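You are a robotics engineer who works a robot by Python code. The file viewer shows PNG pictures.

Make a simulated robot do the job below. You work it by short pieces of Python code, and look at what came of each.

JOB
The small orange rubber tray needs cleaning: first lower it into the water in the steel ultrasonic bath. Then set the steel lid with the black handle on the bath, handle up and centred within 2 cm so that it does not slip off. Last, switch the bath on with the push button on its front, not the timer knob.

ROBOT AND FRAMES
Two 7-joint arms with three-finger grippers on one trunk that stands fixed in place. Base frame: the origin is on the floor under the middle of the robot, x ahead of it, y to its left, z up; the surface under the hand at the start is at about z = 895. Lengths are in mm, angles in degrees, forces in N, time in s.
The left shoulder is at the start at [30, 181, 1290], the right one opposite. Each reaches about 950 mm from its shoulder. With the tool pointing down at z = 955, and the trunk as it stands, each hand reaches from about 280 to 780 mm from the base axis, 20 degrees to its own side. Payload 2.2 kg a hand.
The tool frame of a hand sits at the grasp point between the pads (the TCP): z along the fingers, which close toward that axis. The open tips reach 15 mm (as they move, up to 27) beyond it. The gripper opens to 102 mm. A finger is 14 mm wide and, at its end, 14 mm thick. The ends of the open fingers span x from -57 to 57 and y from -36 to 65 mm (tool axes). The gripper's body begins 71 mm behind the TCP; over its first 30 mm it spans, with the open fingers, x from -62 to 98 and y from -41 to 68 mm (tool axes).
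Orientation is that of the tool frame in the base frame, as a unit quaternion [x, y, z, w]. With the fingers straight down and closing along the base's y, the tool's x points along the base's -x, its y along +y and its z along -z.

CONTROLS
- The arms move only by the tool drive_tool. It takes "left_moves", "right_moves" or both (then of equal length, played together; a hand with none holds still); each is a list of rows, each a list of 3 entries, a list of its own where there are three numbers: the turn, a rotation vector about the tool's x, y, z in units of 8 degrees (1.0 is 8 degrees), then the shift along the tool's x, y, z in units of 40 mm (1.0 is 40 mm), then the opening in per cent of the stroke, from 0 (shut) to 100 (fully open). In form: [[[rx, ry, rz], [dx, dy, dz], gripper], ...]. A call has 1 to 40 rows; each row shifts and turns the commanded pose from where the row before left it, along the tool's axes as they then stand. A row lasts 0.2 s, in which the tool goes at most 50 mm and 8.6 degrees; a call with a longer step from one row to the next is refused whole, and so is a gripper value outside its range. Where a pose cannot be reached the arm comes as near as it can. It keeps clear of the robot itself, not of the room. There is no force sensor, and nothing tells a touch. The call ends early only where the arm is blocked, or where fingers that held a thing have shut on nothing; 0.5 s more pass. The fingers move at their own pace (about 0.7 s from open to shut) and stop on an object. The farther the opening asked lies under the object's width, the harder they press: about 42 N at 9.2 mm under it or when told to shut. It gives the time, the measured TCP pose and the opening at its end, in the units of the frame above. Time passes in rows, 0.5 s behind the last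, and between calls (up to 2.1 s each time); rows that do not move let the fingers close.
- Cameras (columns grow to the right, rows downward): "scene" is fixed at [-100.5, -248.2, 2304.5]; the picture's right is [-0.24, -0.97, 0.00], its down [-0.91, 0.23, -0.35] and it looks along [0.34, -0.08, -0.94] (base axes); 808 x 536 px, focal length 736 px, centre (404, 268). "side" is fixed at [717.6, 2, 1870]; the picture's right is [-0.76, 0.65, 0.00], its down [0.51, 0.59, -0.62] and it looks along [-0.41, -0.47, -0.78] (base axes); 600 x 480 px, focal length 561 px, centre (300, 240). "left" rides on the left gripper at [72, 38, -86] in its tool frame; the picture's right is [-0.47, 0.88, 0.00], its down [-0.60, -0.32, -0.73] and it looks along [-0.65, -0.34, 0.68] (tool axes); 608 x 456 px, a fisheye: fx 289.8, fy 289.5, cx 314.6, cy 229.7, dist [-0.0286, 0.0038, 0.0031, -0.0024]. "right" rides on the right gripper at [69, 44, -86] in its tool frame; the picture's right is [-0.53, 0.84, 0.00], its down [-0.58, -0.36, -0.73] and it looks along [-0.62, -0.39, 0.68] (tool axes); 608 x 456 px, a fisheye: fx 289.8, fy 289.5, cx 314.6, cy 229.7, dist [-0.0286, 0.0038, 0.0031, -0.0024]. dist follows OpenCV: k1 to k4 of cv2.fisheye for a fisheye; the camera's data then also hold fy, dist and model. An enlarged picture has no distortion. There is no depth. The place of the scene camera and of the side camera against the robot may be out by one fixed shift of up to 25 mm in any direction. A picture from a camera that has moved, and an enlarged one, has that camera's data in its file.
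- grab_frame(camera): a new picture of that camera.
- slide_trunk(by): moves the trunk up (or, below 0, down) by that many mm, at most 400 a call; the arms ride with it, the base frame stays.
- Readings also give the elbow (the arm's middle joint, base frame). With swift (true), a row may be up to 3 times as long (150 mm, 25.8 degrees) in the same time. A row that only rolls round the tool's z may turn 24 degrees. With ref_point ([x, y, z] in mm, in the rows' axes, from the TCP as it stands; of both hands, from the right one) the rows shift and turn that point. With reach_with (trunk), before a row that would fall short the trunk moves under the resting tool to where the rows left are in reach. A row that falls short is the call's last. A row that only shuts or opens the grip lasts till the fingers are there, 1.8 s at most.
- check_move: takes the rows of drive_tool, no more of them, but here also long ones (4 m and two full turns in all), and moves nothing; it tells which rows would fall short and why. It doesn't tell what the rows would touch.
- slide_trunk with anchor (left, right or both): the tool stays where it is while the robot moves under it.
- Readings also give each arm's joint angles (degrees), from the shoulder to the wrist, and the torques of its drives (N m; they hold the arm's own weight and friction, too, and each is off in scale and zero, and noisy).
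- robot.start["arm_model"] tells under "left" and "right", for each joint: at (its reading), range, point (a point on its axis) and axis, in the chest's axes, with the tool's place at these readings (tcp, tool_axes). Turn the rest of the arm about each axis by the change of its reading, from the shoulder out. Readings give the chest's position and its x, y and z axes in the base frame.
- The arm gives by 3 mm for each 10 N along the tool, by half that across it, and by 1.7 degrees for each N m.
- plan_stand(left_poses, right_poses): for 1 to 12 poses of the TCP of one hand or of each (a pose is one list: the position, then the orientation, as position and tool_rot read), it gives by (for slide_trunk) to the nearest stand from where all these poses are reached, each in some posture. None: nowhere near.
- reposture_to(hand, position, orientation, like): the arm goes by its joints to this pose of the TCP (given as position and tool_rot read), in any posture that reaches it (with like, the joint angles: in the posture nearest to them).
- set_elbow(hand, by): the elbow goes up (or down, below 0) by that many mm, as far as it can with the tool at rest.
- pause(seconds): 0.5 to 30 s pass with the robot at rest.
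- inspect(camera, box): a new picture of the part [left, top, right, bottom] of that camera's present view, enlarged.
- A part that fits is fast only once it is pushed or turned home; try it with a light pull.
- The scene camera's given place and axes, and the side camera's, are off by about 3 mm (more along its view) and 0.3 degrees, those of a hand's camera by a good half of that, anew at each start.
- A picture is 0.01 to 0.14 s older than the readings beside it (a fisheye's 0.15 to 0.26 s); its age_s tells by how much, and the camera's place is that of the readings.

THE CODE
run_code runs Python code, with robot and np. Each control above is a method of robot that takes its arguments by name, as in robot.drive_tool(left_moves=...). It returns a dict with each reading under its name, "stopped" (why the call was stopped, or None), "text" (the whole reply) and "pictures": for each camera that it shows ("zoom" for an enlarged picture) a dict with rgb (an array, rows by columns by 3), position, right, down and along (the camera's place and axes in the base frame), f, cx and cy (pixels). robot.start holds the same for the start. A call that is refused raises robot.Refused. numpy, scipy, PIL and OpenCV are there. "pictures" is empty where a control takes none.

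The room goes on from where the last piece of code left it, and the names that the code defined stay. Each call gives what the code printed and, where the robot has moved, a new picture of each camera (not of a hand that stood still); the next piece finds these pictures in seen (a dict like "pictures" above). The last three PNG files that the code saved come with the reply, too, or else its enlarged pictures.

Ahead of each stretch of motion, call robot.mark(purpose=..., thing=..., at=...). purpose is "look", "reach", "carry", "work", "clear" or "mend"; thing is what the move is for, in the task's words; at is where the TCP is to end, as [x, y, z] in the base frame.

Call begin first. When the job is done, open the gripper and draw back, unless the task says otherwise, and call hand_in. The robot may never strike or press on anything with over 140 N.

Request:
begin()

```text
The code runs in /workdir/runs/start0.
clock: 0.0
left_position: [540.9, -0.6, 1298.6]
left_tool_rot: [0.0, 1.0, 0.0, -0.001]
left_opening: 100.0
left_joint angles: [-26.3, 32.5, 3.3, 81.3, -18.8, 72.9, 33.5]
left_joint torques: [-6.24, -20.46, -14.81, -6.56, 0.09, 0.24, -0.1]
left_elbow: [245.5, 179.7, 1596.0]
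right_position: [390.5, -539.8, 1357.4]
right_tool_rot: [0.0, 1.0, 0.002, -0.001]
right_opening: 99.7
right_joint angles: [33.1, 0.3, 12.2, 76.7, -16.9, 79.8, -31.8]
right_joint torques: [-2.63, -15.04, -14.5, -7.94, -0.09, -0.06, 0.23]
right_elbow: [97.5, -349.1, 1616.2]
trunk travel left (down, up): [-374.0, 166.0]
chest position: [4.2, -2.1, 1288.3]
chest axes: [[1.0, 0.0002, -0.0027], [-0.0002, 1.0, 0.0016], [0.0027, -0.0016, 1.0]]
at 0 s; pictures: scene, right, left, side
```

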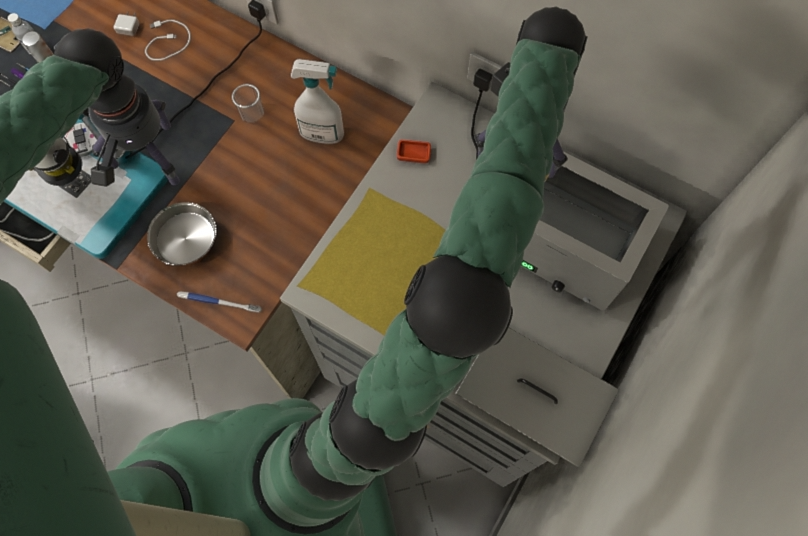

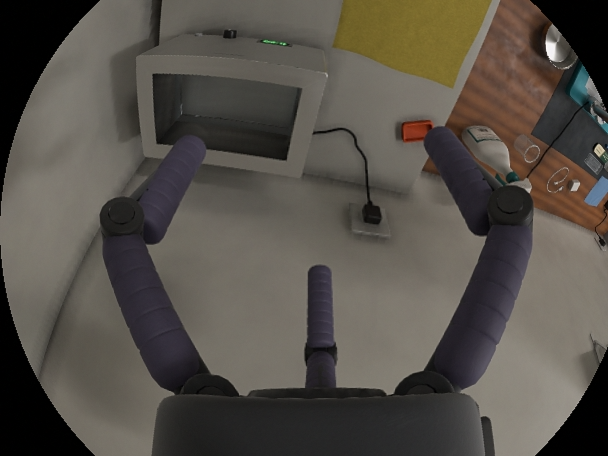

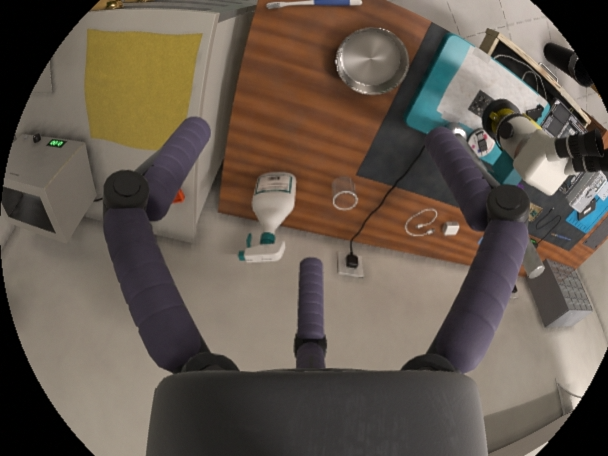

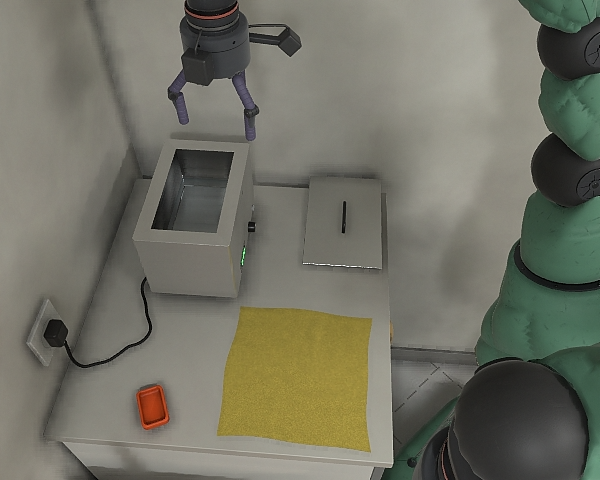

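```python
import numpy as np, cv2
from PIL import Image
print(robot.start.keys())
for k,p in robot.start['pictures'].items():
    print(k,{a:(b if a!='rgb' else b.shape) for a,b in p.items()})
print(robot.start['arm_model'])
Z={}
Z['s_bath']=robot.inspect(camera='side',box=[110,120,300,310])['pictures']['zoom']
Z['s_lid']=robot.inspect(camera='side',box=[280,160,410,290])['pictures']['zoom']
Z['s_tray']=robot.inspect(camera='side',box=[102,366,202,446])['pictures']['zoom']
for k,p in Z.items():
    print(k,{a:(b if a!='rgb' else b.shape) for a,b in p.items()})
```

```text
dict_keys(['stopped', 'text', 'clock', 'left_position', 'left_tool_rot', 'left_opening', 'left_joint angles', 'left_joint torques', 'left_elbow', 'right_position', 'right_tool_rot', 'right_opening', 'right_joint angles', 'right_joint torques', 'right_elbow', 'trunk travel left (down, up)', 'chest position', 'chest axes', 'pictures', 'arm_model'])
scene {'position': array([-100.5, -248.2, 2304.5]), 'right': array([-0.2419, -0.9703,  0.    ]), 'down': array([-0.9086,  0.2265, -0.3508]), 'along': array([ 0.3404, -0.0849, -0.9364]), 'f': 736.3, 'cx': 404.0, 'cy': 268.0, 'age_s': 0.035, 'rgb': (536, 808, 3)}
right {'position': array([ 321. , -496.2, 1444.7]), 'right': array([5.322e-01, 8.465e-01, 3.000e-04]), 'down': array([ 0.5787, -0.3641,  0.7297]), 'along': array([ 0.618 , -0.3883, -0.6837]), 'f': 289.8, 'cx': 314.6, 'cy': 229.7, 'fy': 289.5, 'dist': array([-0.0286,  0.0038,  0.0031, -0.0024]), 'model': 'fisheye', 'age_s': 0.199, 'rgb': (456, 608, 3)}
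left {'position': array([ 468.5,   35.7, 1385.7]), 'right': array([4.640e-01, 8.858e-01, 5.000e-04]), 'down': array([ 0.6052, -0.3174,  0.7301]), 'along': array([ 0.6469, -0.3385, -0.6834]), 'f': 289.8, 'cx': 314.6, 'cy': 229.7, 'fy': 289.5, 'dist': array([-0.0286,  0.0038,  0.0031, -0.0024]), 'model': 'fisheye', 'age_s': 0.254, 'rgb': (456, 608, 3)}
side {'position': array([ 717.6,    2. , 1870. ]), 'right': array([-0.7588,  0.6513,  0.    ]), 'down': array([ 0.5086,  0.5925, -0.6247]), 'along': array([-0.4069, -0.474 , -0.7809]), 'f': 561.4, 'cx': 300.0, 'cy': 240.0, 'age_s': 0.053, 'rgb': (480, 600, 3)}
{'left': {'at': [-26.35, 32.54, 3.33, 81.27, -18.77, 72.87, 33.53], 'range': [[-129.0, 129.0], [-84.0, 118.0], [-26.0, 95.0], [2.0, 147.0], [-164.0, 164.0], [-115.0, 115.0], [-172.0, 172.0]], 'point': [[27.0, 125.6, -156.1], [26.5, 183.3, 1.1], [116.3, 195.7, 164.9], [241.8, 181.7, 308.3], [345.5, 127.8, 310.6], [533.2, 3.7, 242.5], [533.5, 3.6, 172.5]], 'axis': [[-0.0025, 0.3444, 0.9388], [0.4446, 0.8413, -0.3074], [0.4446, 0.8413, -0.3074], [0.4446, 0.8413, -0.3074], [-0.7983, 0.5279, 0.29], [0.5517, 0.834, 0.0006], [-0.0043, 0.0021, 1.0]], 'slides': [False, False, False, False, False, False, False], 'tcp': [534.1, 3.2, 14.0], 'tool_axes': [[-1.0, -0.0007, -0.0042], [-0.0007, 1.0, -0.0021], [0.0043, -0.0021, -1.0]]}, 'right': {'at': [33.15, 0.35, 12.15, 76.74, -16.92, 79.83, -31.8], 'range': [[-129.0, 129.0], [-84.0, 118.0], [-26.0, 95.0], [2.0, 147.0], [-164.0, 164.0], [-115.0, 115.0], [-172.0, 172.0]], 'point': [[26.9, -122.0, -155.7], [26.5, -179.2, 1.7], [27.0, -243.7, 177.4], [91.6, -343.2, 327.2], [183.7, -413.3, 344.0], [380.6, -535.1, 303.6], [380.9, -535.2, 233.6]], 'axis': [[0.0025, 0.3414, -0.9399], [0.546, 0.787, 0.2873], [0.546, 0.787, 0.2873], [0.546, 0.787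, 0.2873], [0.8377, -0.5184, -0.1719], [0.5264, 0.8503, 0.0007], [0.0044, -0.0019, -1.0]], 'slides': [False, False, False, False, False, False, False], 'tcp': [381.6, -535.5, 75.1], 'tool_axes': [[-1.0, -0.0008, -0.0044], [-0.0008, 1.0, -0.0019], [0.0044, -0.0019, -1.0]]}}
s_bath {'position': array([ 717.6,    2. , 1870. ]), 'right': array([-0.7588,  0.6513,  0.    ]), 'down': array([ 0.5086,  0.5925, -0.6247]), 'along': array([-0.4069, -0.474 , -0.7809]), 'f': 1418.2, 'cx': 540.0, 'cy': 303.2, 'age_s': 0.053, 'rgb': (480, 600, 3)}
s_lid {'position': array([ 717.6,    2. , 1870. ]), 'right': array([-0.7588,  0.6513,  0.    ]), 'down': array([ 0.5086,  0.5925, -0.6247]), 'along': array([-0.4069, -0.474 , -0.7809]), 'f': 2072.8, 'cx': 133.8, 'cy': 295.4, 'age_s': 0.053, 'rgb': (480, 600, 3)}
s_tray {'position': array([ 717.6,    2. , 1870. ]), 'right': array([-0.7588,  0.6513,  0.    ]), 'down': array([ 0.5086,  0.5925, -0.6247]), 'along': array([-0.4069, -0.474 , -0.7809]), 'f': 3368.3, 'cx': 1188.0, 'cy': -756.0, 'age_s': 0.053, 'rgb': (480, 600, 3)}
at 0 s; pictures: 002_zoom.png, 003_zoom.png, 004_zoom.png
```

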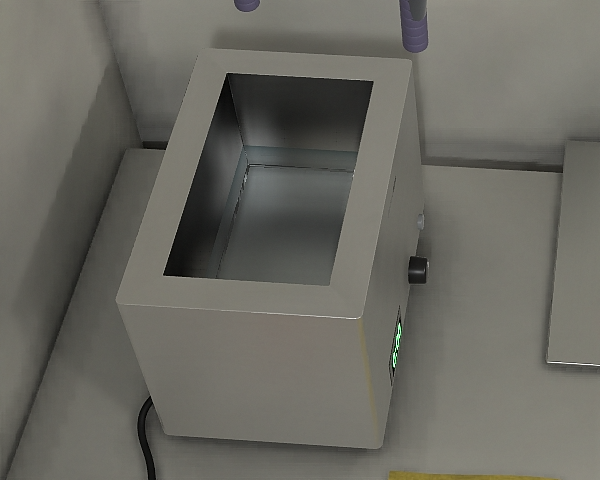

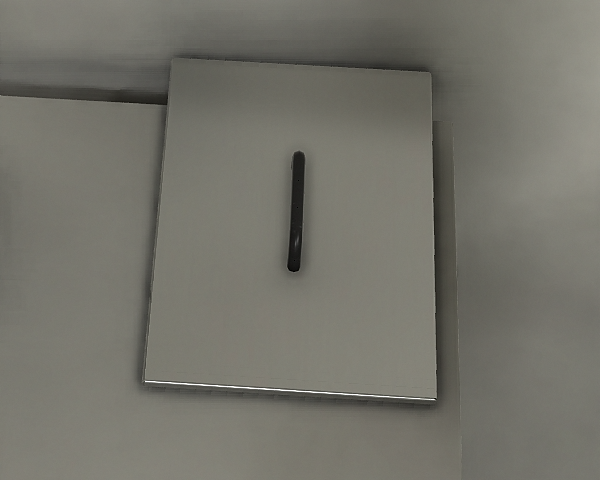

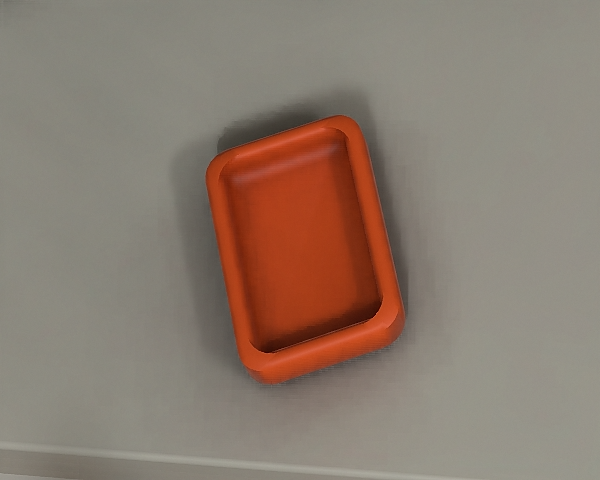

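```python
Z['c_bath']=robot.inspect(camera='scene',box=[480,140,720,330])['pictures']['zoom']
Z['c_lid']=robot.inspect(camera='scene',box=[430,320,650,480])['pictures']['zoom']
Z['c_tray']=robot.inspect(camera='scene',box=[347,107,482,197])['pictures']['zoom']
```

```text
at 0 s; pictures: 005_zoom.png, 006_zoom.png, 007_zoom.png
```

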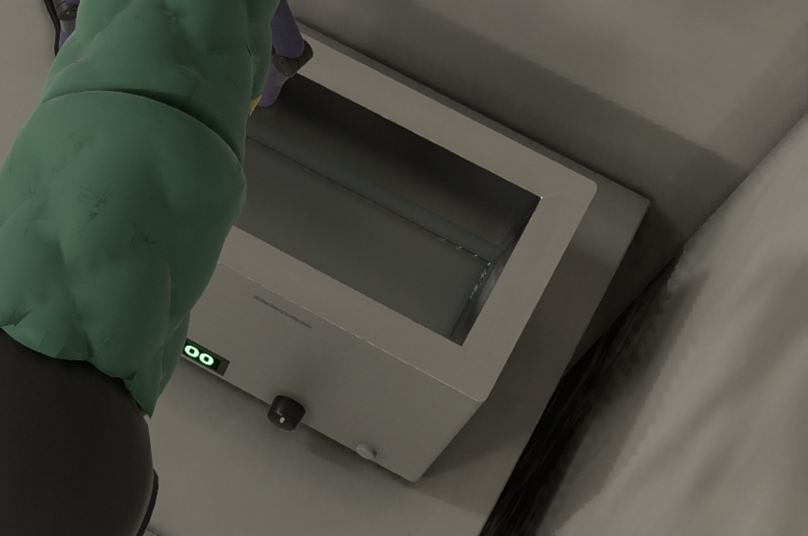

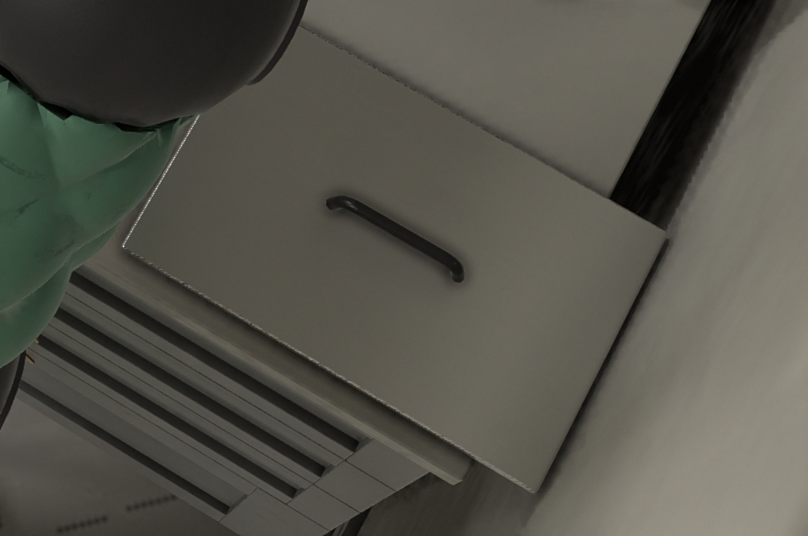

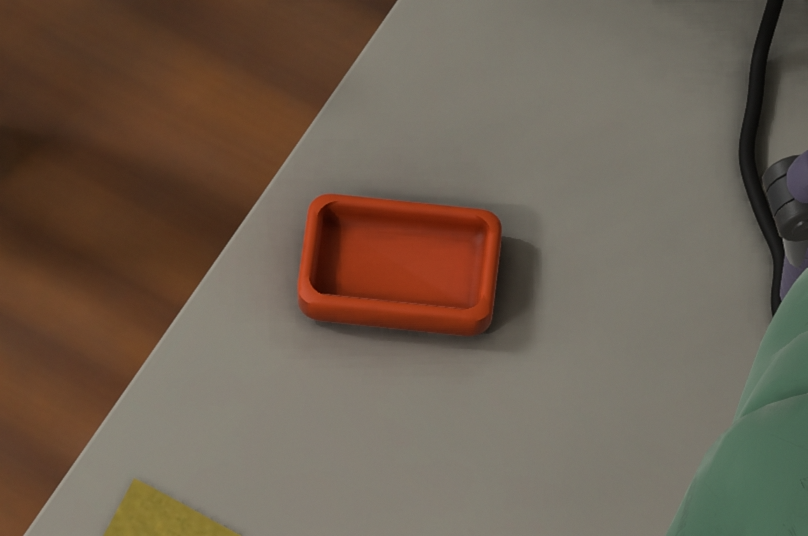

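```python
Z['r_bath']=robot.inspect(camera='right',box=[120,15,345,190])['pictures']['zoom']
Z['r_front']=robot.inspect(camera='right',box=[180,5,300,95])['pictures']['zoom']
Z['r_tray']=robot.inspect(camera='right',box=[367,93,468,169])['pictures']['zoom']
for k,p in Z.items():
    print(k,{a:(b if a!='rgb' else b.shape) for a,b in p.items()})
```

```text
s_bath {'position': array([ 717.6,    2. , 1870. ]), 'right': array([-0.7588,  0.6513,  0.    ]), 'down': array([ 0.5086,  0.5925, -0.6247]), 'along': array([-0.4069, -0.474 , -0.7809]), 'f': 1418.2, 'cx': 540.0, 'cy': 303.2, 'age_s': 0.053, 'rgb': (480, 600, 3)}
s_lid {'position': array([ 717.6,    2. , 1870. ]), 'right': array([-0.7588,  0.6513,  0.    ]), 'down': array([ 0.5086,  0.5925, -0.6247]), 'along': array([-0.4069, -0.474 , -0.7809]), 'f': 2072.8, 'cx': 133.8, 'cy': 295.4, 'age_s': 0.053, 'rgb': (480, 600, 3)}
s_tray {'position': array([ 717.6,    2. , 1870. ]), 'right': array([-0.7588,  0.6513,  0.    ]), 'down': array([ 0.5086,  0.5925, -0.6247]), 'along': array([-0.4069, -0.474 , -0.7809]), 'f': 3368.3, 'cx': 1188.0, 'cy': -756.0, 'age_s': 0.053, 'rgb': (480, 600, 3)}
c_bath {'position': array([-100.5, -248.2, 2304.5]), 'right': array([-0.2419, -0.9703,  0.    ]), 'down': array([-0.9086,  0.2265, -0.3508]), 'along': array([ 0.3404, -0.0849, -0.9364]), 'f': 2077.2, 'cx': -148.9, 'cy': 361.1, 'age_s': 0.035, 'rgb': (536, 808, 3)}
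c_lid {'position': array([-100.5, -248.2, 2304.5]), 'right': array([-0.2419, -0.9703,  0.    ]), 'down': array([-0.9086,  0.2265, -0.3508]), 'along': array([ 0.3404, -0.0849, -0.9364]), 'f': 2466.7, 'cx': -51.6, 'cy': -174.2, 'age_s': 0.035, 'rgb': (536, 808, 3)}
c_tray {'position': array([-100.5, -248.2, 2304.5]), 'right': array([-0.2419, -0.9703,  0.    ]), 'down': array([-0.9086,  0.2265, -0.3508]), 'along': array([ 0.3404, -0.0849, -0.9364]), 'f': 4385.2, 'cx': 341.5, 'cy': 958.8, 'age_s': 0.035, 'rgb': (536, 808, 3)}
r_bath {'position': array([ 321. , -496.2, 1444.7]), 'right': array([5.322e-01, 8.465e-01, 3.000e-04]), 'down': array([ 0.5787, -0.3641,  0.7297]), 'along': array([ 0.618 , -0.3883, -0.6837]), 'f': 489.6, 'cx': 542.6, 'cy': 637.4, 'age_s': 0.199, 'rgb': (608, 608, 3)}
r_front {'position': array([ 321. , -496.2, 1444.7]), 'right': array([5.322e-01, 8.465e-01, 3.000e-04]), 'down': array([ 0.5787, -0.3641,  0.7297]), 'along': array([ 0.618 , -0.3883, -0.6837]), 'f': 964.5, 'cx': 658.2, 'cy': 1095.9, 'age_s': 0.199, 'rgb': (608, 608, 3)}
r_tray {'position': array([ 321. , -496.2, 1444.7]), 'right': array([5.322e-01, 8.465e-01, 3.000e-04]), 'down': array([ 0.5787, -0.3641,  0.7297]), 'along': array([ 0.618 , -0.3883, -0.6837]), 'f': 1301.2, 'cx': -242.5, 'cy': 823.4, 'age_s': 0.199, 'rgb': (608, 608, 3)}
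at 0 s; pictures: 008_zoom.png, 009_zoom.png, 010_zoom.png
```

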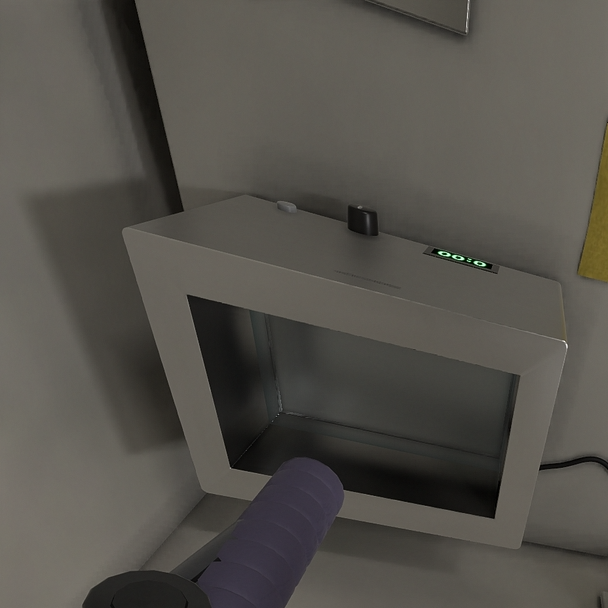

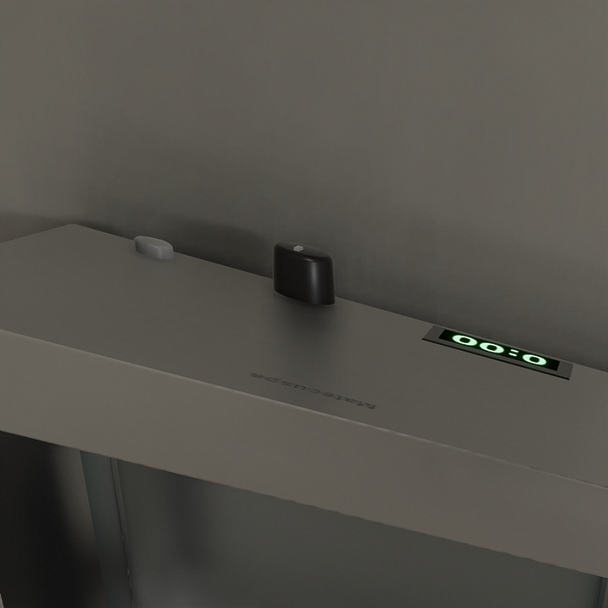

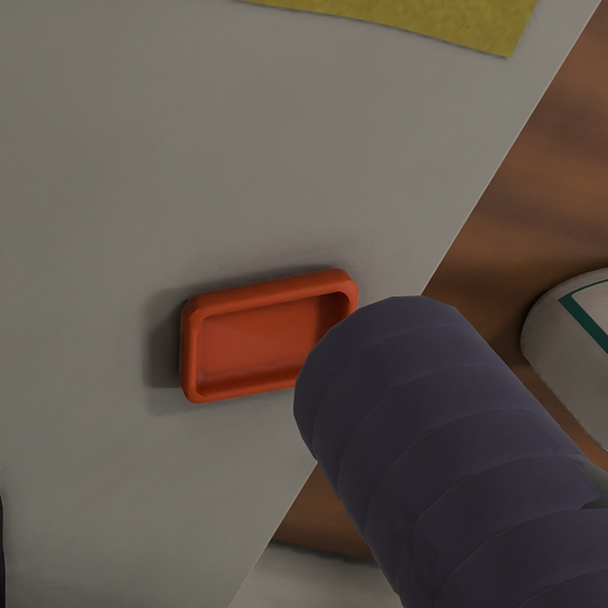

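```python
Z['l_bath']=robot.inspect(camera='left',box=[0,115,130,250])['pictures']['zoom']
Z['l_cloth']=robot.inspect(camera='left',box=[70,5,230,165])['pictures']['zoom']
Z['r_cloth']=robot.inspect(camera='right',box=[310,0,510,200])['pictures']['zoom']
```

```text
at 0 s; pictures: 011_zoom.png, 012_zoom.png, 013_zoom.png
```

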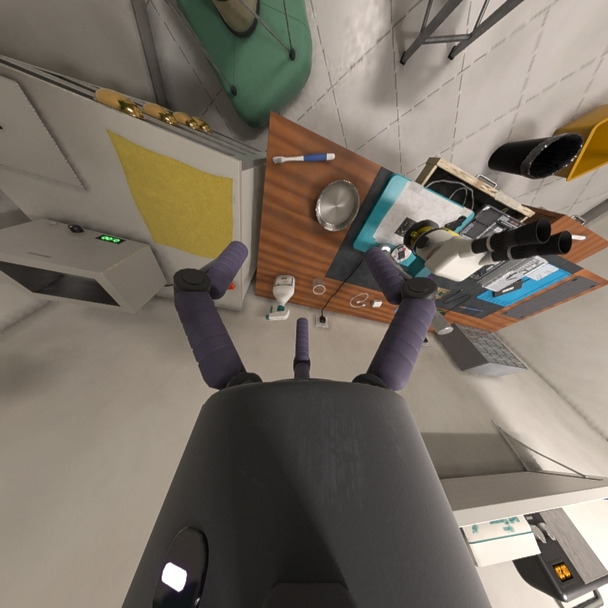

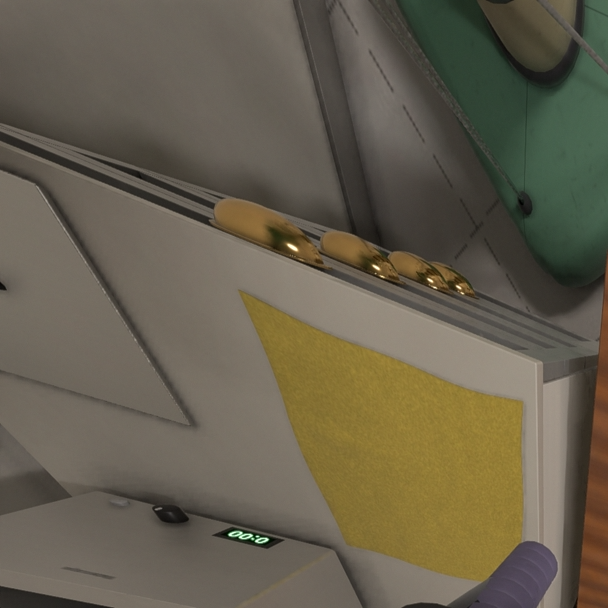

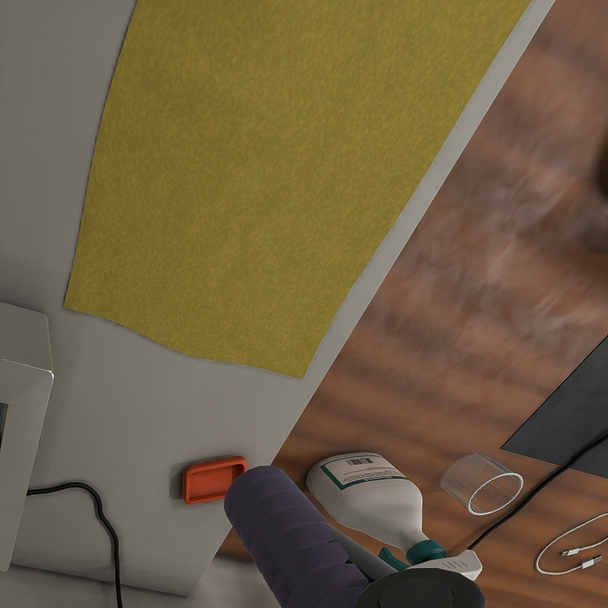

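```python
from scipy.optimize import least_squares
from scipy.spatial.transform import Rotation as Rot, Slerp
np.set_printoptions(precision=1,suppress=True,linewidth=160)
for k in ['scene','side','left','right']: Z[k]=robot.start['pictures'][k]
def ray(p,u,v):
    x=(u-p['cx'])/p['f']; y=(v-p['cy'])/p.get('fy',p['f'])
    if p.get('model')=='fisheye':
        td=np.hypot(x,y); k=p['dist']; t=td
        for _ in range(20): t=td/(1+k[0]*t**2+k[1]*t**4+k[2]*t**6+k[3]*t**8)
        d=np.sin(t)*(x*p['right']+y*p['down'])/max(td,1e-9)+np.cos(t)*p['along']
    else: d=x*p['right']+y*p['down']+p['along']
    return d/np.linalg.norm(d)
def proj(p,X,sh=0):
    d=np.asarray(X,float)-p['position']-sh
    x,y,z=d@p['right'],d@p['down'],d@p['along']
    if p.get('model')=='fisheye':
        r=np.hypot(x,y); t=np.arctan2(r,z); k=p['dist']; td=t*(1+k[0]*t**2+k[1]*t**4+k[2]*t**6+k[3]*t**8)
        return np.array([p['cx']+p['f']*td*x/r,p['cy']+p['fy']*td*y/r]).T
    return np.array([p['cx']+p['f']*x/z,p['cy']+p['f']*y/z]).T
obs={
'BL':[('s_bath',117,303),('r_bath',520,548)],
'FL':[('s_bath',362,318),('r_bath',568,345),('r_cloth',53,374)],
'FR':[('s_bath',412,59),('r_bath',122,229),('c_bath',483,402)],
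'BR':[('s_bath',200,48),('r_bath',203,491),('c_bath',598,183)],
'iBL':[('s_bath',164,275),('r_bath',495,518)],
'iFL':[('s_bath',330,285),('r_bath',520,375)],
'iFR':[('s_bath',374,81),('r_bath',187,294),('c_bath',462,346)],
'iBR':[('s_bath',227,73),('r_bath',231,467),('c_bath',542,197)],
'bFL':[('s_bath',382,449),('r_bath',561,281),('l_cloth',333,548)],
'bFR':[('c_bath',415,483),('r_bath',247,194),('l_cloth',98,491)],
'floorBR':[('s_bath',248,165),('r_bath',281,412),('c_bath',490,263)],
'cl1':[('r_cloth',303,378),('side',218,435),('c_tray',134,479)],
'cl2':[('r_cloth',64,306),('s_bath',390,472),('l_cloth',348,543)],
'cl3':[('side',372,319),('l_cloth',240,291)],
'cl4':[('side',371,451),('l_cloth',523,402),('scene',299,286)],
'lidBL':[('r_bath',467,35),('s_lid',145,381),('l_cloth',191,424)],
'lidFL':[('s_lid',436,399),('l_cloth',38,185),('c_lid',124,246)],
'lidFR':[('s_lid',431,72),('c_lid',535,491)],
'lidBR':[('s_lid',172,58),('c_lid',667,233)],
'button':[('s_bath',423,221),('c_bath',365,453),('r_front',153,243),('l_cloth',118,502)],
'knobdot':[('c_bath',283,420),('r_front',298,248),('s_bath',429,265)],
}
def kind(n):
    p=Z[n]['position']
    return 'c' if p[2]>2200 else ('s' if p[2]>1800 else 'h')
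def tri(ob,sh={'c':0,'s':0,'h':0}):
    A=np.zeros((3,3));b=np.zeros(3)
    for n,u,v in ob:
        d=ray(Z[n],u,v);M=np.eye(3)-np.outer(d,d);A+=M;b+=M@(Z[n]['position']+sh[kind(n)])
    return np.linalg.solve(A,b)
names=list(obs)
def res(x):
    sh={'c':x[:3]+x[3:6],'s':x[:3]-x[3:6],'h':np.zeros(3)}
    r=list(x[3:6]/3)+list(x[:3]/20)
    for i,nm in enumerate(names):
        X=x[6+3*i:9+3*i]
        for n,u,v in obs[nm]:
            d=ray(Z[n],u,v);w=X-Z[n]['position']-sh[kind(n)]
            r+=list((w-d*(w@d))/2)
    return np.array(r)
x0=np.concatenate([np.zeros(6)]+[tri(obs[n]) for n in names])
s=least_squares(res,x0);x=s.x
SH={'c':x[:3]+x[3:6],'s':x[:3]-x[3:6],'h':np.zeros(3)};print(SH)
P={}
for i,nm in enumerate(names):
    P[nm]=x[6+3*i:9+3*i]
    e=[]
    for n,u,v in obs[nm]:
        d=ray(Z[n],u,v);w=P[nm]-Z[n]['position']-SH[kind(n)];e.append(np.linalg.norm(w-d*(w@d)))
    print(nm,P[nm],np.array(e))
```

```text
{'c': array([ 4.9,  9.1, -5.6]), 's': array([  4.4,   9.6, -10.5]), 'h': array([0., 0., 0.])}
BL [ 540.8 -658.8 1076.4] [0.1 0.1]
FL [ 418.4 -537.3 1076.1] [2.3 1.5 1.1]
FR [ 227.8 -726.5 1076.6] [1.  1.8 1. ]
BR [ 351.6 -850.4 1076.6] [0.6 0.6 0.3]
iBL [ 502.3 -658.9 1077.1] [0.1 0.1]
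iFL [ 417.4 -575.  1076.5] [1. 1.]
iFR [ 266.2 -726.4 1075.8] [0.6 1.1 0.5]
iBR [ 351.1 -811.5 1075.9] [0.4 0.7 0.4]
bFL [ 415.  -536.9  903.7] [1.7 2.5 4.1]
bFR [ 226.9 -726.3  903.3] [1.4 2.5 2.8]
floorBR [ 351.5 -808.9  970.9] [0.9 0.7 1.3]
cl1 [ 607.7 -339.1  897.8] [1.1 1.  0.9]
cl2 [ 420.  -521.4  892.3] [2.7 1.5 4. ]
cl3 [ 239.7 -329.9  894.4] [1.5 1.5]
cl4 [ 426.2 -149.9  897.2] [1.4 1.6 2.2]
lidBL [ 256.7 -520.1  896.6] [3.3 0.6 3.3]
lidFL [ 140.1 -400.7  900. ] [0.7 1.6 0.9]
lidFR [ -44.1 -584.7  901.5] [0.5 0.5]
lidBR [  73.6 -704.5  899.7] [0.8 0.8]
button [ 251.6 -695.3  922.2] [0.5 0.8 2.1 2.5]
knobdot [ 285.7 -643.3  935.1] [0.4 1.2 0.8]
at 0 s; pictures: none, as the robot has not moved
```

```python
U=np.array([1,1,0])/2**.5; V=np.array([1,-1,0])/2**.5; W=np.array([0,0,1.])
def uv(X): X=np.asarray(X); return np.array([X@U,X@V,X@W]).T
def xyz(u,v,z): return u*U+v*V+z*W
def onz(n,u,v,z):
    p=Z[n];o=p['position']+SH[kind(n)];d=ray(p,u,v);return o+d*(z-o[2])/d[2]
for k in P: print(k,uv(P[k]))
Z['s_grip']=robot.inspect(camera='side',box=[140,0,320,150])['pictures']['zoom']
Z['c_gripL']=robot.inspect(camera='scene',box=[40,50,240,200])['pictures']['zoom']
Z['c_handle']=robot.inspect(camera='scene',box=[492,360,582,420])['pictures']['zoom']
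```

```text
BL [ -83.4  848.3 1076.4]
FL [ -84.1  675.8 1076.1]
FR [-352.7  674.8 1076.6]
BR [-352.7  849.9 1076.6]
iBL [-110.8  821.1 1077.1]
iFL [-111.4  701.7 1076.5]
iFR [-325.4  701.9 1075.8]
iBR [-325.6  822.1 1075.9]
bFL [-86.3 673.1 903.7]
bFR [-353.1  674.   903.3]
floorBR [-323.4  820.6  970.9]
cl1 [189.9 669.5 897.8]
cl2 [-71.7 665.7 892.3]
cl3 [-63.8 402.8 894.4]
cl4 [195.4 407.4 897.2]
lidBL [-186.3  549.3  896.6]
lidFL [-184.2  382.4  900. ]
lidFR [-444.6  382.2  901.5]
lidBR [-446.1  550.2  899.7]
button [-313.8  669.5  922.2]
knobdot [-252.9  656.9  935.1]
at 0 s; pictures: 014_zoom.png, 015_zoom.png, 016_zoom.png
```

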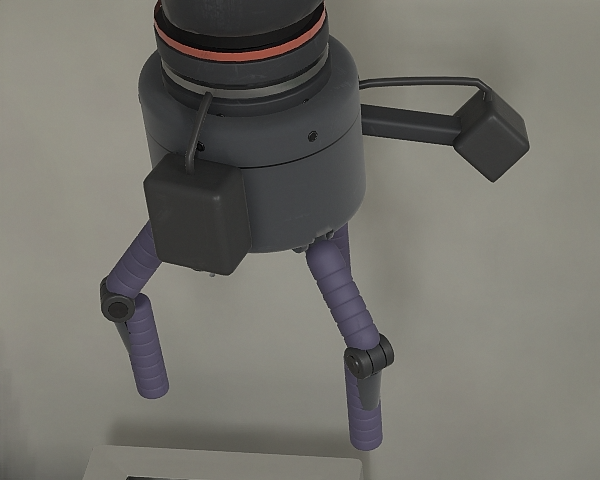

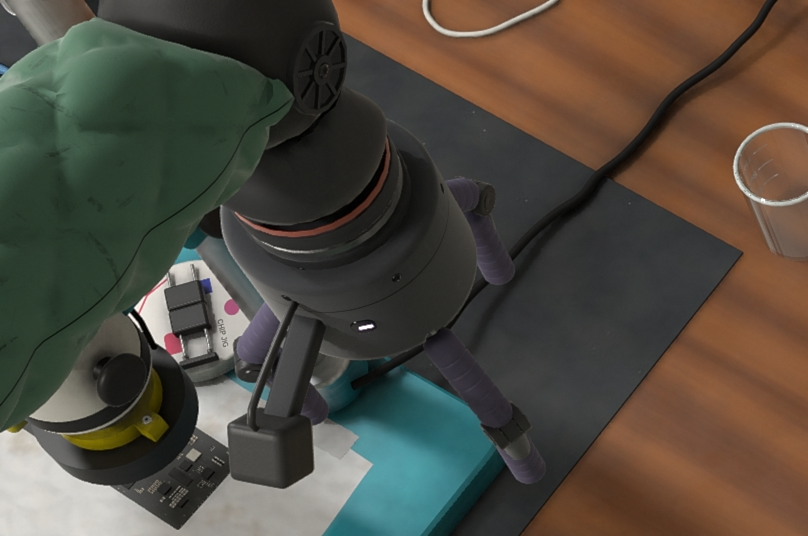

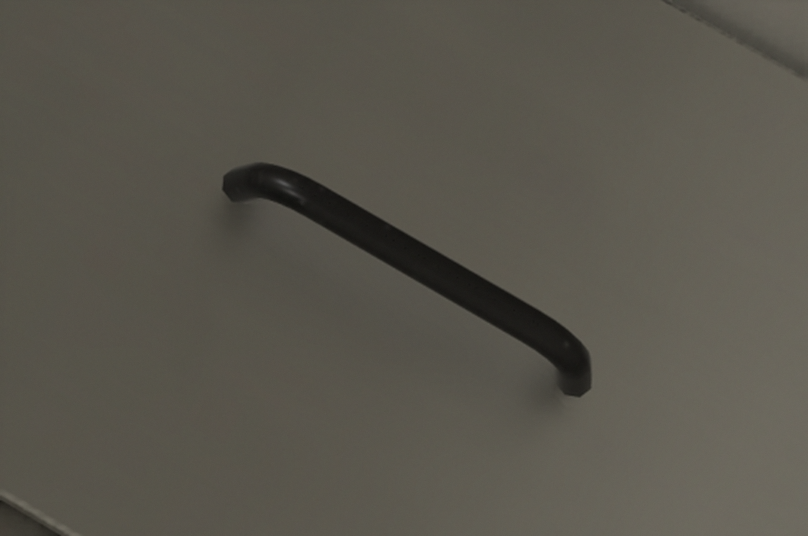

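```python
def T(ob):
    X=tri(ob,SH);e=[]
    for n,u,v in ob:
        d=ray(Z[n],u,v);w=X-Z[n]['position']-SH[kind(n)];e.append(np.linalg.norm(w-d*(w@d)))
    return X,np.array(e)
# tray rim corner tops
tr={'a':[('c_tray',319,201),('s_tray',252,357)],
    'b':[('c_tray',493,217),('s_tray',216,162),('r_tray',195,396)],
    'c':[('c_tray',483,313),('s_tray',349,123),('r_tray',196,310)],
    'd':[('c_tray',308,297),('s_tray',390,314),('r_tray',352,286)]}
TP={}
for k,o in tr.items():
    TP[k],e=T(o);print(k,TP[k],uv(TP[k]),e)
for z in [910,914]:
  print(z)
  for n,pts in [('c_tray',[(410,200),(499,265),(400,310),(302,255)]),('s_tray',[(221,265),(280,131),(383,220),(325,345)])]:
    q=np.array([onz(n,*p,z) for p in pts]);print(n,q.mean(0),np.linalg.norm(q[0]-q[2]),np.linalg.norm(q[1]-q[3]))
for n,a,b in [('c_tray',(335,195),(485,208)),('s_tray',(207,185),(238,350)),('s_tray',(364,140),(399,295)),('r_tray',(205,316),(340,291))]:
    d=onz(n,*b,912)-onz(n,*a,912);print(n,np.degrees(np.arctan2(d[1],d[0])))
# handle
for p in [(237,186),(575,383)]: print('foot',uv(onz('c_handle',*p,900)))
for z in [915,920,925,930]:
    print(z,uv(onz('c_handle',418,260,z)),uv(onz('s_lid',297,205,z)))
# gripper
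def tool(r,h='right'): return np.array(r[h+'_position']),Rot.from_quat(r[h+'_tool_rot'])
p0,R0=tool(robot.start)
for nm,o in {'knuckle210':[('s_grip',120,300),('right',321,353)],'tip210':[('s_grip',151,387),('right',319,270)],'knuckle90':[('s_grip',369,356),('right',505,208)],'tip90':[('s_grip',365,438),('right',439,141)]}.items():
    X,e=T(o);print(nm,R0.inv().apply(X-p0),e)
# cabinet, walls
for n,p in [('c_bath',(651,201)),('c_lid',(460,483)),('side',(391,464)),('side',(46,437)),('s_bath',(126,150)),('s_lid',(453,122))]: print(n,uv(onz(n,*p,895)))
print('water',T([('s_bath',246,146),('r_bath',275,424),('c_bath',501,249)]))
```

```text
a [ 694.8 -428.4  911.8] [188.3 794.2 911.8] [0.8 0.8]
b [ 672.7 -487.2  910.9] [131.1 820.2 910.9] [0.4 0.4 0.7]
c [ 636.3 -473.9  908.4] [114.8 785.  908.4] [1.1 0.2 1. ]
d [ 658.5 -415.1  909.8] [172.1 759.1 909.8] [0.5 0.1 0.4]
910
c_tray [ 665.5 -451.6  910. ] 45.14033864654341 70.96292109502069
s_tray [ 665.8 -450.9  910. ] 47.0429673473625 69.00182737337221
914
c_tray [ 663.3 -451.   914. ] 45.010338516056606 70.75855424092337
s_tray [ 666.1 -449.   914. ] 46.84478530030041 68.71113730488837
c_tray -109.65263732680197
s_tray 69.2286470212569
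s_tray 69.49346207004747
r_tray 69.19414335162743
foot [-273.8  465.6  900. ]
foot [-355.2  465.2  900. ]
915 [-313.7  467.4  915. ] [-312.   466.7  915. ]
920 [-313.4  466.1  920. ] [-307.6  466.8  920. ]
925 [-313.1  464.8  925. ] [-303.2  467.   925. ]
930 [-312.9  463.4  930. ] [-298.8  467.2  930. ]
knuckle210 [-54.6 -30.2 -38.6] [0.3 0.3]
tip210 [-49.5 -28.4   9.9] [0.5 0.5]
knuckle90 [  3.   64.9 -36.2] [0.2 0.2]
tip90 [ 0.5 58.8  9.3] [1. 1.]
c_bath [-410.   967.5  895. ]
c_lid [-407.9  365.6  895. ]
side [214.8 373.3 895. ]
side [214.6 963.1 895. ]
s_bath [-407.1  968.7  895. ]
s_lid [-407.5  368.5  895. ]
water (array([ 351.8, -807.8,  995.1]), array([1.4, 2.9, 1.7]))
at 0 s; pictures: none, as the robot has not moved
```

```python
from scipy.interpolate import CubicSpline
print('spray top',T([('scene',330,68),('left',243,257),('r_cloth',400,572)]),T([('scene',293,68),('left',283,250),('r_cloth',478,570)]))
print('plug',uv(T([('scene',483,80),('side',56,332),('right',372,214)])[0]))
Rdown=Rot.from_quat([0,1,0,0])
def Rd(phi):
    # fingers down; the side between the 90 and 330 deg fingers (camera side, tool azimuth 30) faces base azimuth phi
    return Rot.from_euler('z',phi-150,degrees=True)*Rdown
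def dirv(a): return np.array([np.cos(np.radians(a)),np.sin(np.radians(a)),0])
last=robot.start
def rounded(pts,rad):
    pts=[np.array(p,float) for p in pts];out=[pts[0]]
    for i in range(1,len(pts)-1):
        a,b,c=pts[i-1],pts[i],pts[i+1]
        la,lc=np.linalg.norm(a-b),np.linalg.norm(c-b)
        r=rad[i-1] if hasattr(rad,'__len__') else rad
        A=b+(a-b)/la*min(r,la*(1 if i==1 else .5));C=b+(c-b)/lc*min(r,lc*(1 if i==len(pts)-2 else .5))
        for t in np.linspace(0,1,20): out.append((1-t)**2*A+2*t*(1-t)*b+t*t*C)
    out.append(pts[-1]);return np.array(out)
def ease(t,a=.25):
    t=np.clip(t,0,1);vm=1/(1-a)
    return np.where(t<a,vm*t*t/(2*a),np.where(t>1-a,1-vm*(1-t)**2/(2*a),vm*(t-a/2)))
def plan(pts,R1,g0,g1,step=38,rad=60,rwin=(0,1),gwin=(0,1),start=None,nmin=2):
    p0,R0=start if start is not None else tool(last)
    c=rounded([p0]+list(pts),rad);s=np.r_[0,np.cumsum(np.linalg.norm(np.diff(c,axis=0),axis=1))]
    rv=(R0.inv()*R1).as_rotvec();ang=np.degrees(np.linalg.norm(rv))
    n=int(max(nmin,np.ceil(s[-1]/step/.75),np.ceil(ang/8/.75/(rwin[1]-rwin[0]))))
    poses=[];rows=[];p,R=p0,R0
    for i in range(1,n+1):
        t=i/n;q=np.array([np.interp(ease(t)*s[-1],s,c[:,k]) for k in range(3)])
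        Rq=R0*Rot.from_rotvec(rv*float(ease((t-rwin[0])/(rwin[1]-rwin[0]))))
        g=g0+(g1-g0)*float(np.clip((t-gwin[0])/(gwin[1]-gwin[0]),0,1))
        rows.append([(np.degrees((R.inv()*Rq).as_rotvec())/8).tolist(),(R.inv().apply(q-p)/40).tolist(),float(g)])
        p,R=q,Rq;poses.append((q,Rq))
    return rows,poses
def go(rows):
    global last
    last=robot.drive_tool(right_moves=rows)
    p,R=tool(last)
    print('stopped',last['stopped'],'| p',p,'uv',uv(p),'open',last['right_opening'],'\n joints',last['right_joint angles'],'elbow uv',uv(np.array(last['right_elbow'])),'\n tq',last['right_joint torques'],'chest',last['chest position'])
    return last
tray=np.array([665.5,-451,895]);phiT=69.5
gT=tray-7.4*dirv(phiT)+[0,0,29.5]
preT=gT+[0,0,70]
rows,poses=plan([preT+[0,0,90],preT],Rd(phiT),100,84,rad=120,rwin=(0,.9))
print(len(rows));print(robot.check_move(right_moves=rows)['text'])
def pose(p,R): return list(map(float,p))+list(map(float,R.as_quat()))
tilt=lambda a: Rot.from_rotvec(-U*np.radians(a))
Rb=tilt(50)*Rd(15);print(Rb.apply([0,0,1]))
try: print(robot.plan_stand(right_poses=[pose(gT,Rd(phiT)),pose(xyz(-240,755,999),Rd(30)),pose(xyz(-240,755,1150),Rd(30)),pose(xyz(-314,462,928),Rd(15)),pose(xyz(-314,650,940),Rb)])['text'])
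except Exception as e: print(e)
```

```text
spray top (array([ 821.6, -315.4, 1019.6]), array([10.7,  3.9,  9. ])) (array([ 857.4, -239.8, 1009.5]), array([2.5, 6.1, 3.7]))
plug [  81.5  947.3 1022.2]
17
every row is in reach
[ 0.5 -0.5 -0.6]
by: None
at 0 s; pictures: scene, side
```

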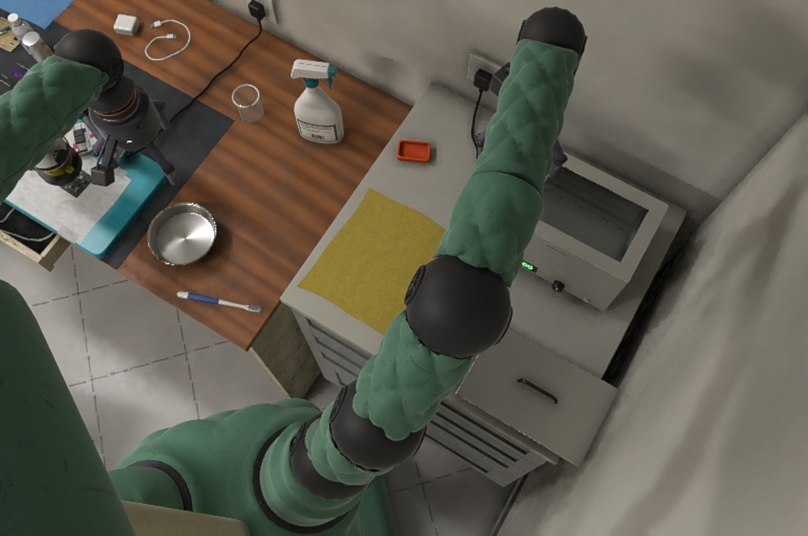

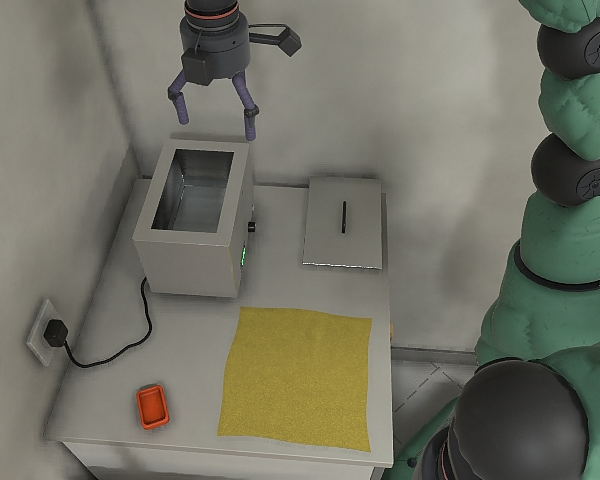

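```python
for nm,ps in dict(tray=pose(gT,Rd(phiT)),inbath=pose(xyz(-240,755,999),Rd(30)),above=pose(xyz(-240,755,1150),Rd(30)),lid=pose(xyz(-314,462,928),Rd(15)),lidon=pose(xyz(-218,758,1110),Rd(15)),
                  **{f'btn{a}':pose(xyz(-314,650,940),tilt(a)*Rd(15)) for a in (30,40,50,60)}).items():
    print(nm,robot.plan_stand(right_poses=[ps])['by'])
def longrows(seq,start=None):
    p,R=start if start is not None else tool(last);rows=[]
    for q,Rq in seq:
        rows.append([(np.degrees((R.inv()*Rq).as_rotvec())/8).tolist(),(R.inv().apply(q-p)/40).tolist(),50]);p,R=q,Rq
    return rows
seq=[(preT,Rd(phiT)),(gT,Rd(phiT)),(gT+[-30,0,210],Rd(phiT)),(xyz(-240,755,1140),Rd(30)),(xyz(-240,755,999),Rd(30)),(xyz(-240,755,1140),Rd(30)),(xyz(-314,462,1100),Rd(15)),(xyz(-314,462,928),Rd(15)),(xyz(-300,462,1140),Rd(15)),(xyz(-218,758,1140),Rd(15)),(xyz(-218,758,1110),Rd(15)),(xyz(-300,560,1150),Rd(15)),(xyz(-314,600,940),Rb),(xyz(-314,650,940),Rb)]
r=robot.check_move(right_moves=longrows(seq));print(r['text'])
```

```text
tray None
inbath 0.0
above 100.0
lid 0.0
lidon 0.0
btn30 0.0
btn40 0.0
btn50 0.0
btn60 0.0
every row is in reach
at 0 s; pictures: scene, side
```

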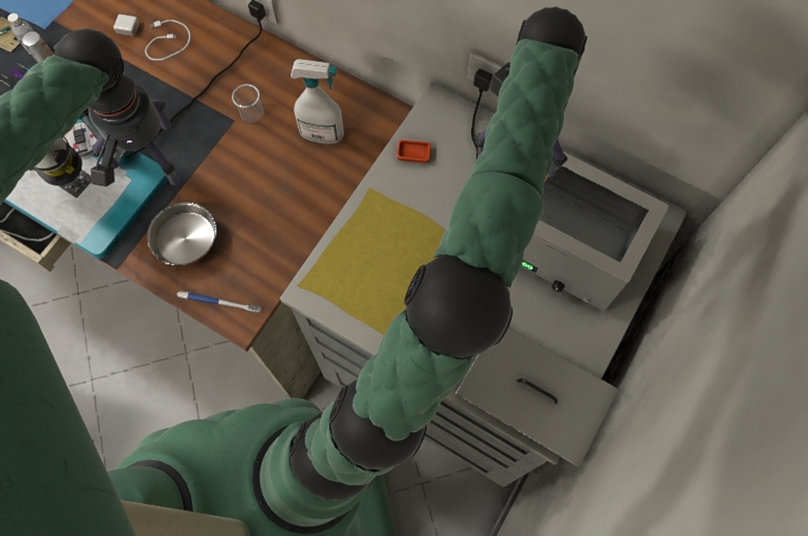

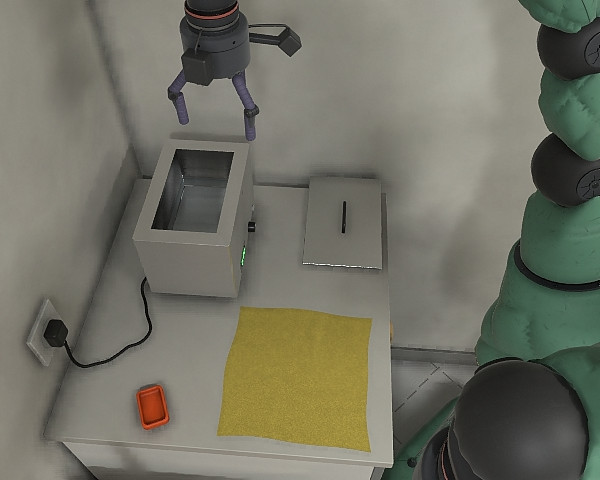

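```python
robot.mark(purpose='reach',thing='small orange rubber tray',at=gT.tolist())
r=go(rows)
print('target',preT,'rot err',np.degrees((tool(r)[1]*Rd(phiT).inv()).as_rotvec()))
```

```text
stopped None | p [ 659.8 -457.9  996.7] uv [142.8 790.3 996.7] open 84.8 
 joints [23.9, 57.5, 14.5, 38.4, -20.8, 62.5, 65.0] elbow uv [  -3.2  498.4 1355.1] 
 tq [-8.27, -26.13, -17.35, -6.99, -0.06, -0.04, 0.12] chest [4.2, -1.8, 1289.4]
target [ 662.9 -457.9  994.5] rot err [-0.2 -0.   0.1]
at 5 s; pictures: scene, right, side
```

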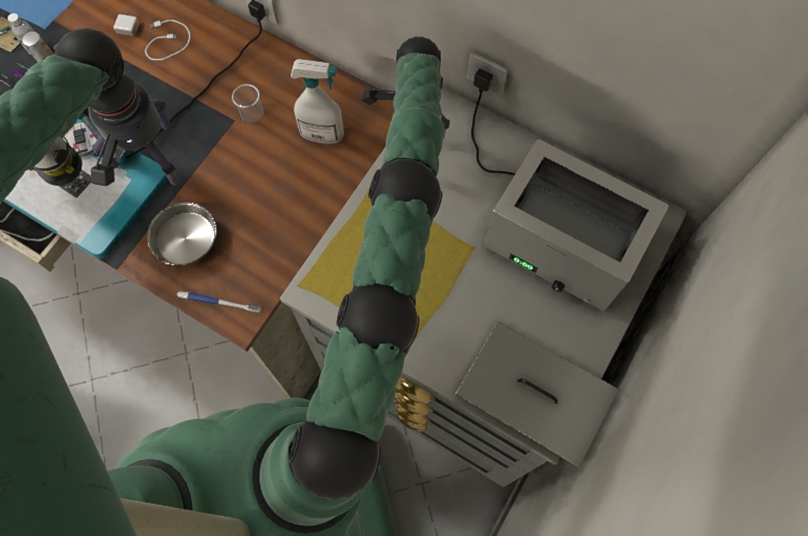

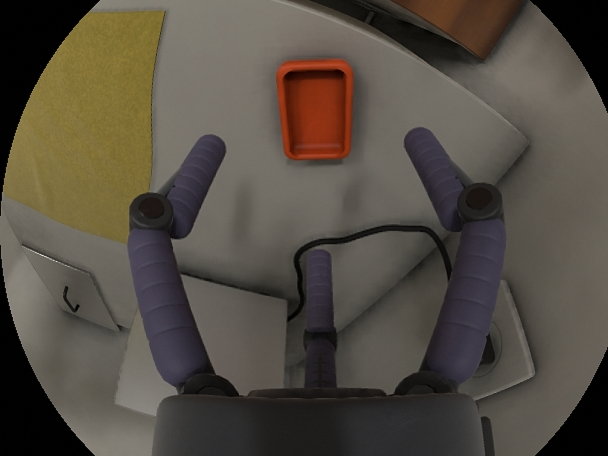

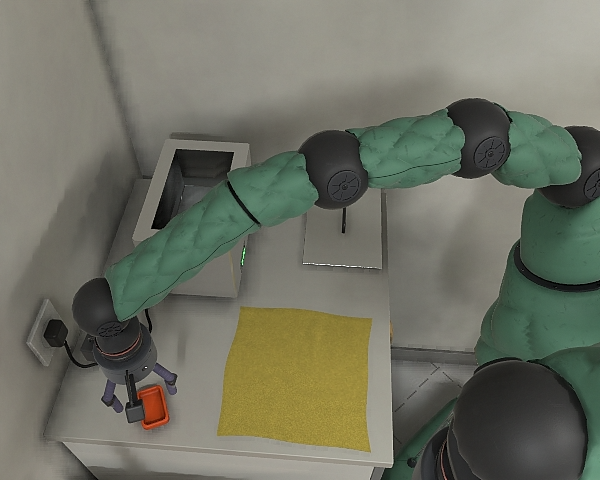

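```python
Z['r1']=seen['right'];Z['side1']=seen['side'];Z['scene1']=seen['scene']
q=robot.inspect(camera='right',box=[255,48,375,168]);Z['r1_tray']=q['pictures']['zoom'];print(q['text']);print(Z['r1_tray']['position'],Z['r1']['position'],[ (k,v['position']) for k,v in last['pictures'].items()])
Z['s1_grip']=robot.inspect(camera='side',box=[65,315,205,435])['pictures']['zoom']
Z['c1_bath']=robot.inspect(camera='scene',box=[470,130,690,320])['pictures']['zoom']
```

```text
3.93 times; it has an f, cx and cy of its own
[ 692.7 -381.1 1084. ] [ 692.7 -381.1 1084. ] []
at 5 s; pictures: 033_zoom.png, 034_zoom.png, 035_zoom.png
```

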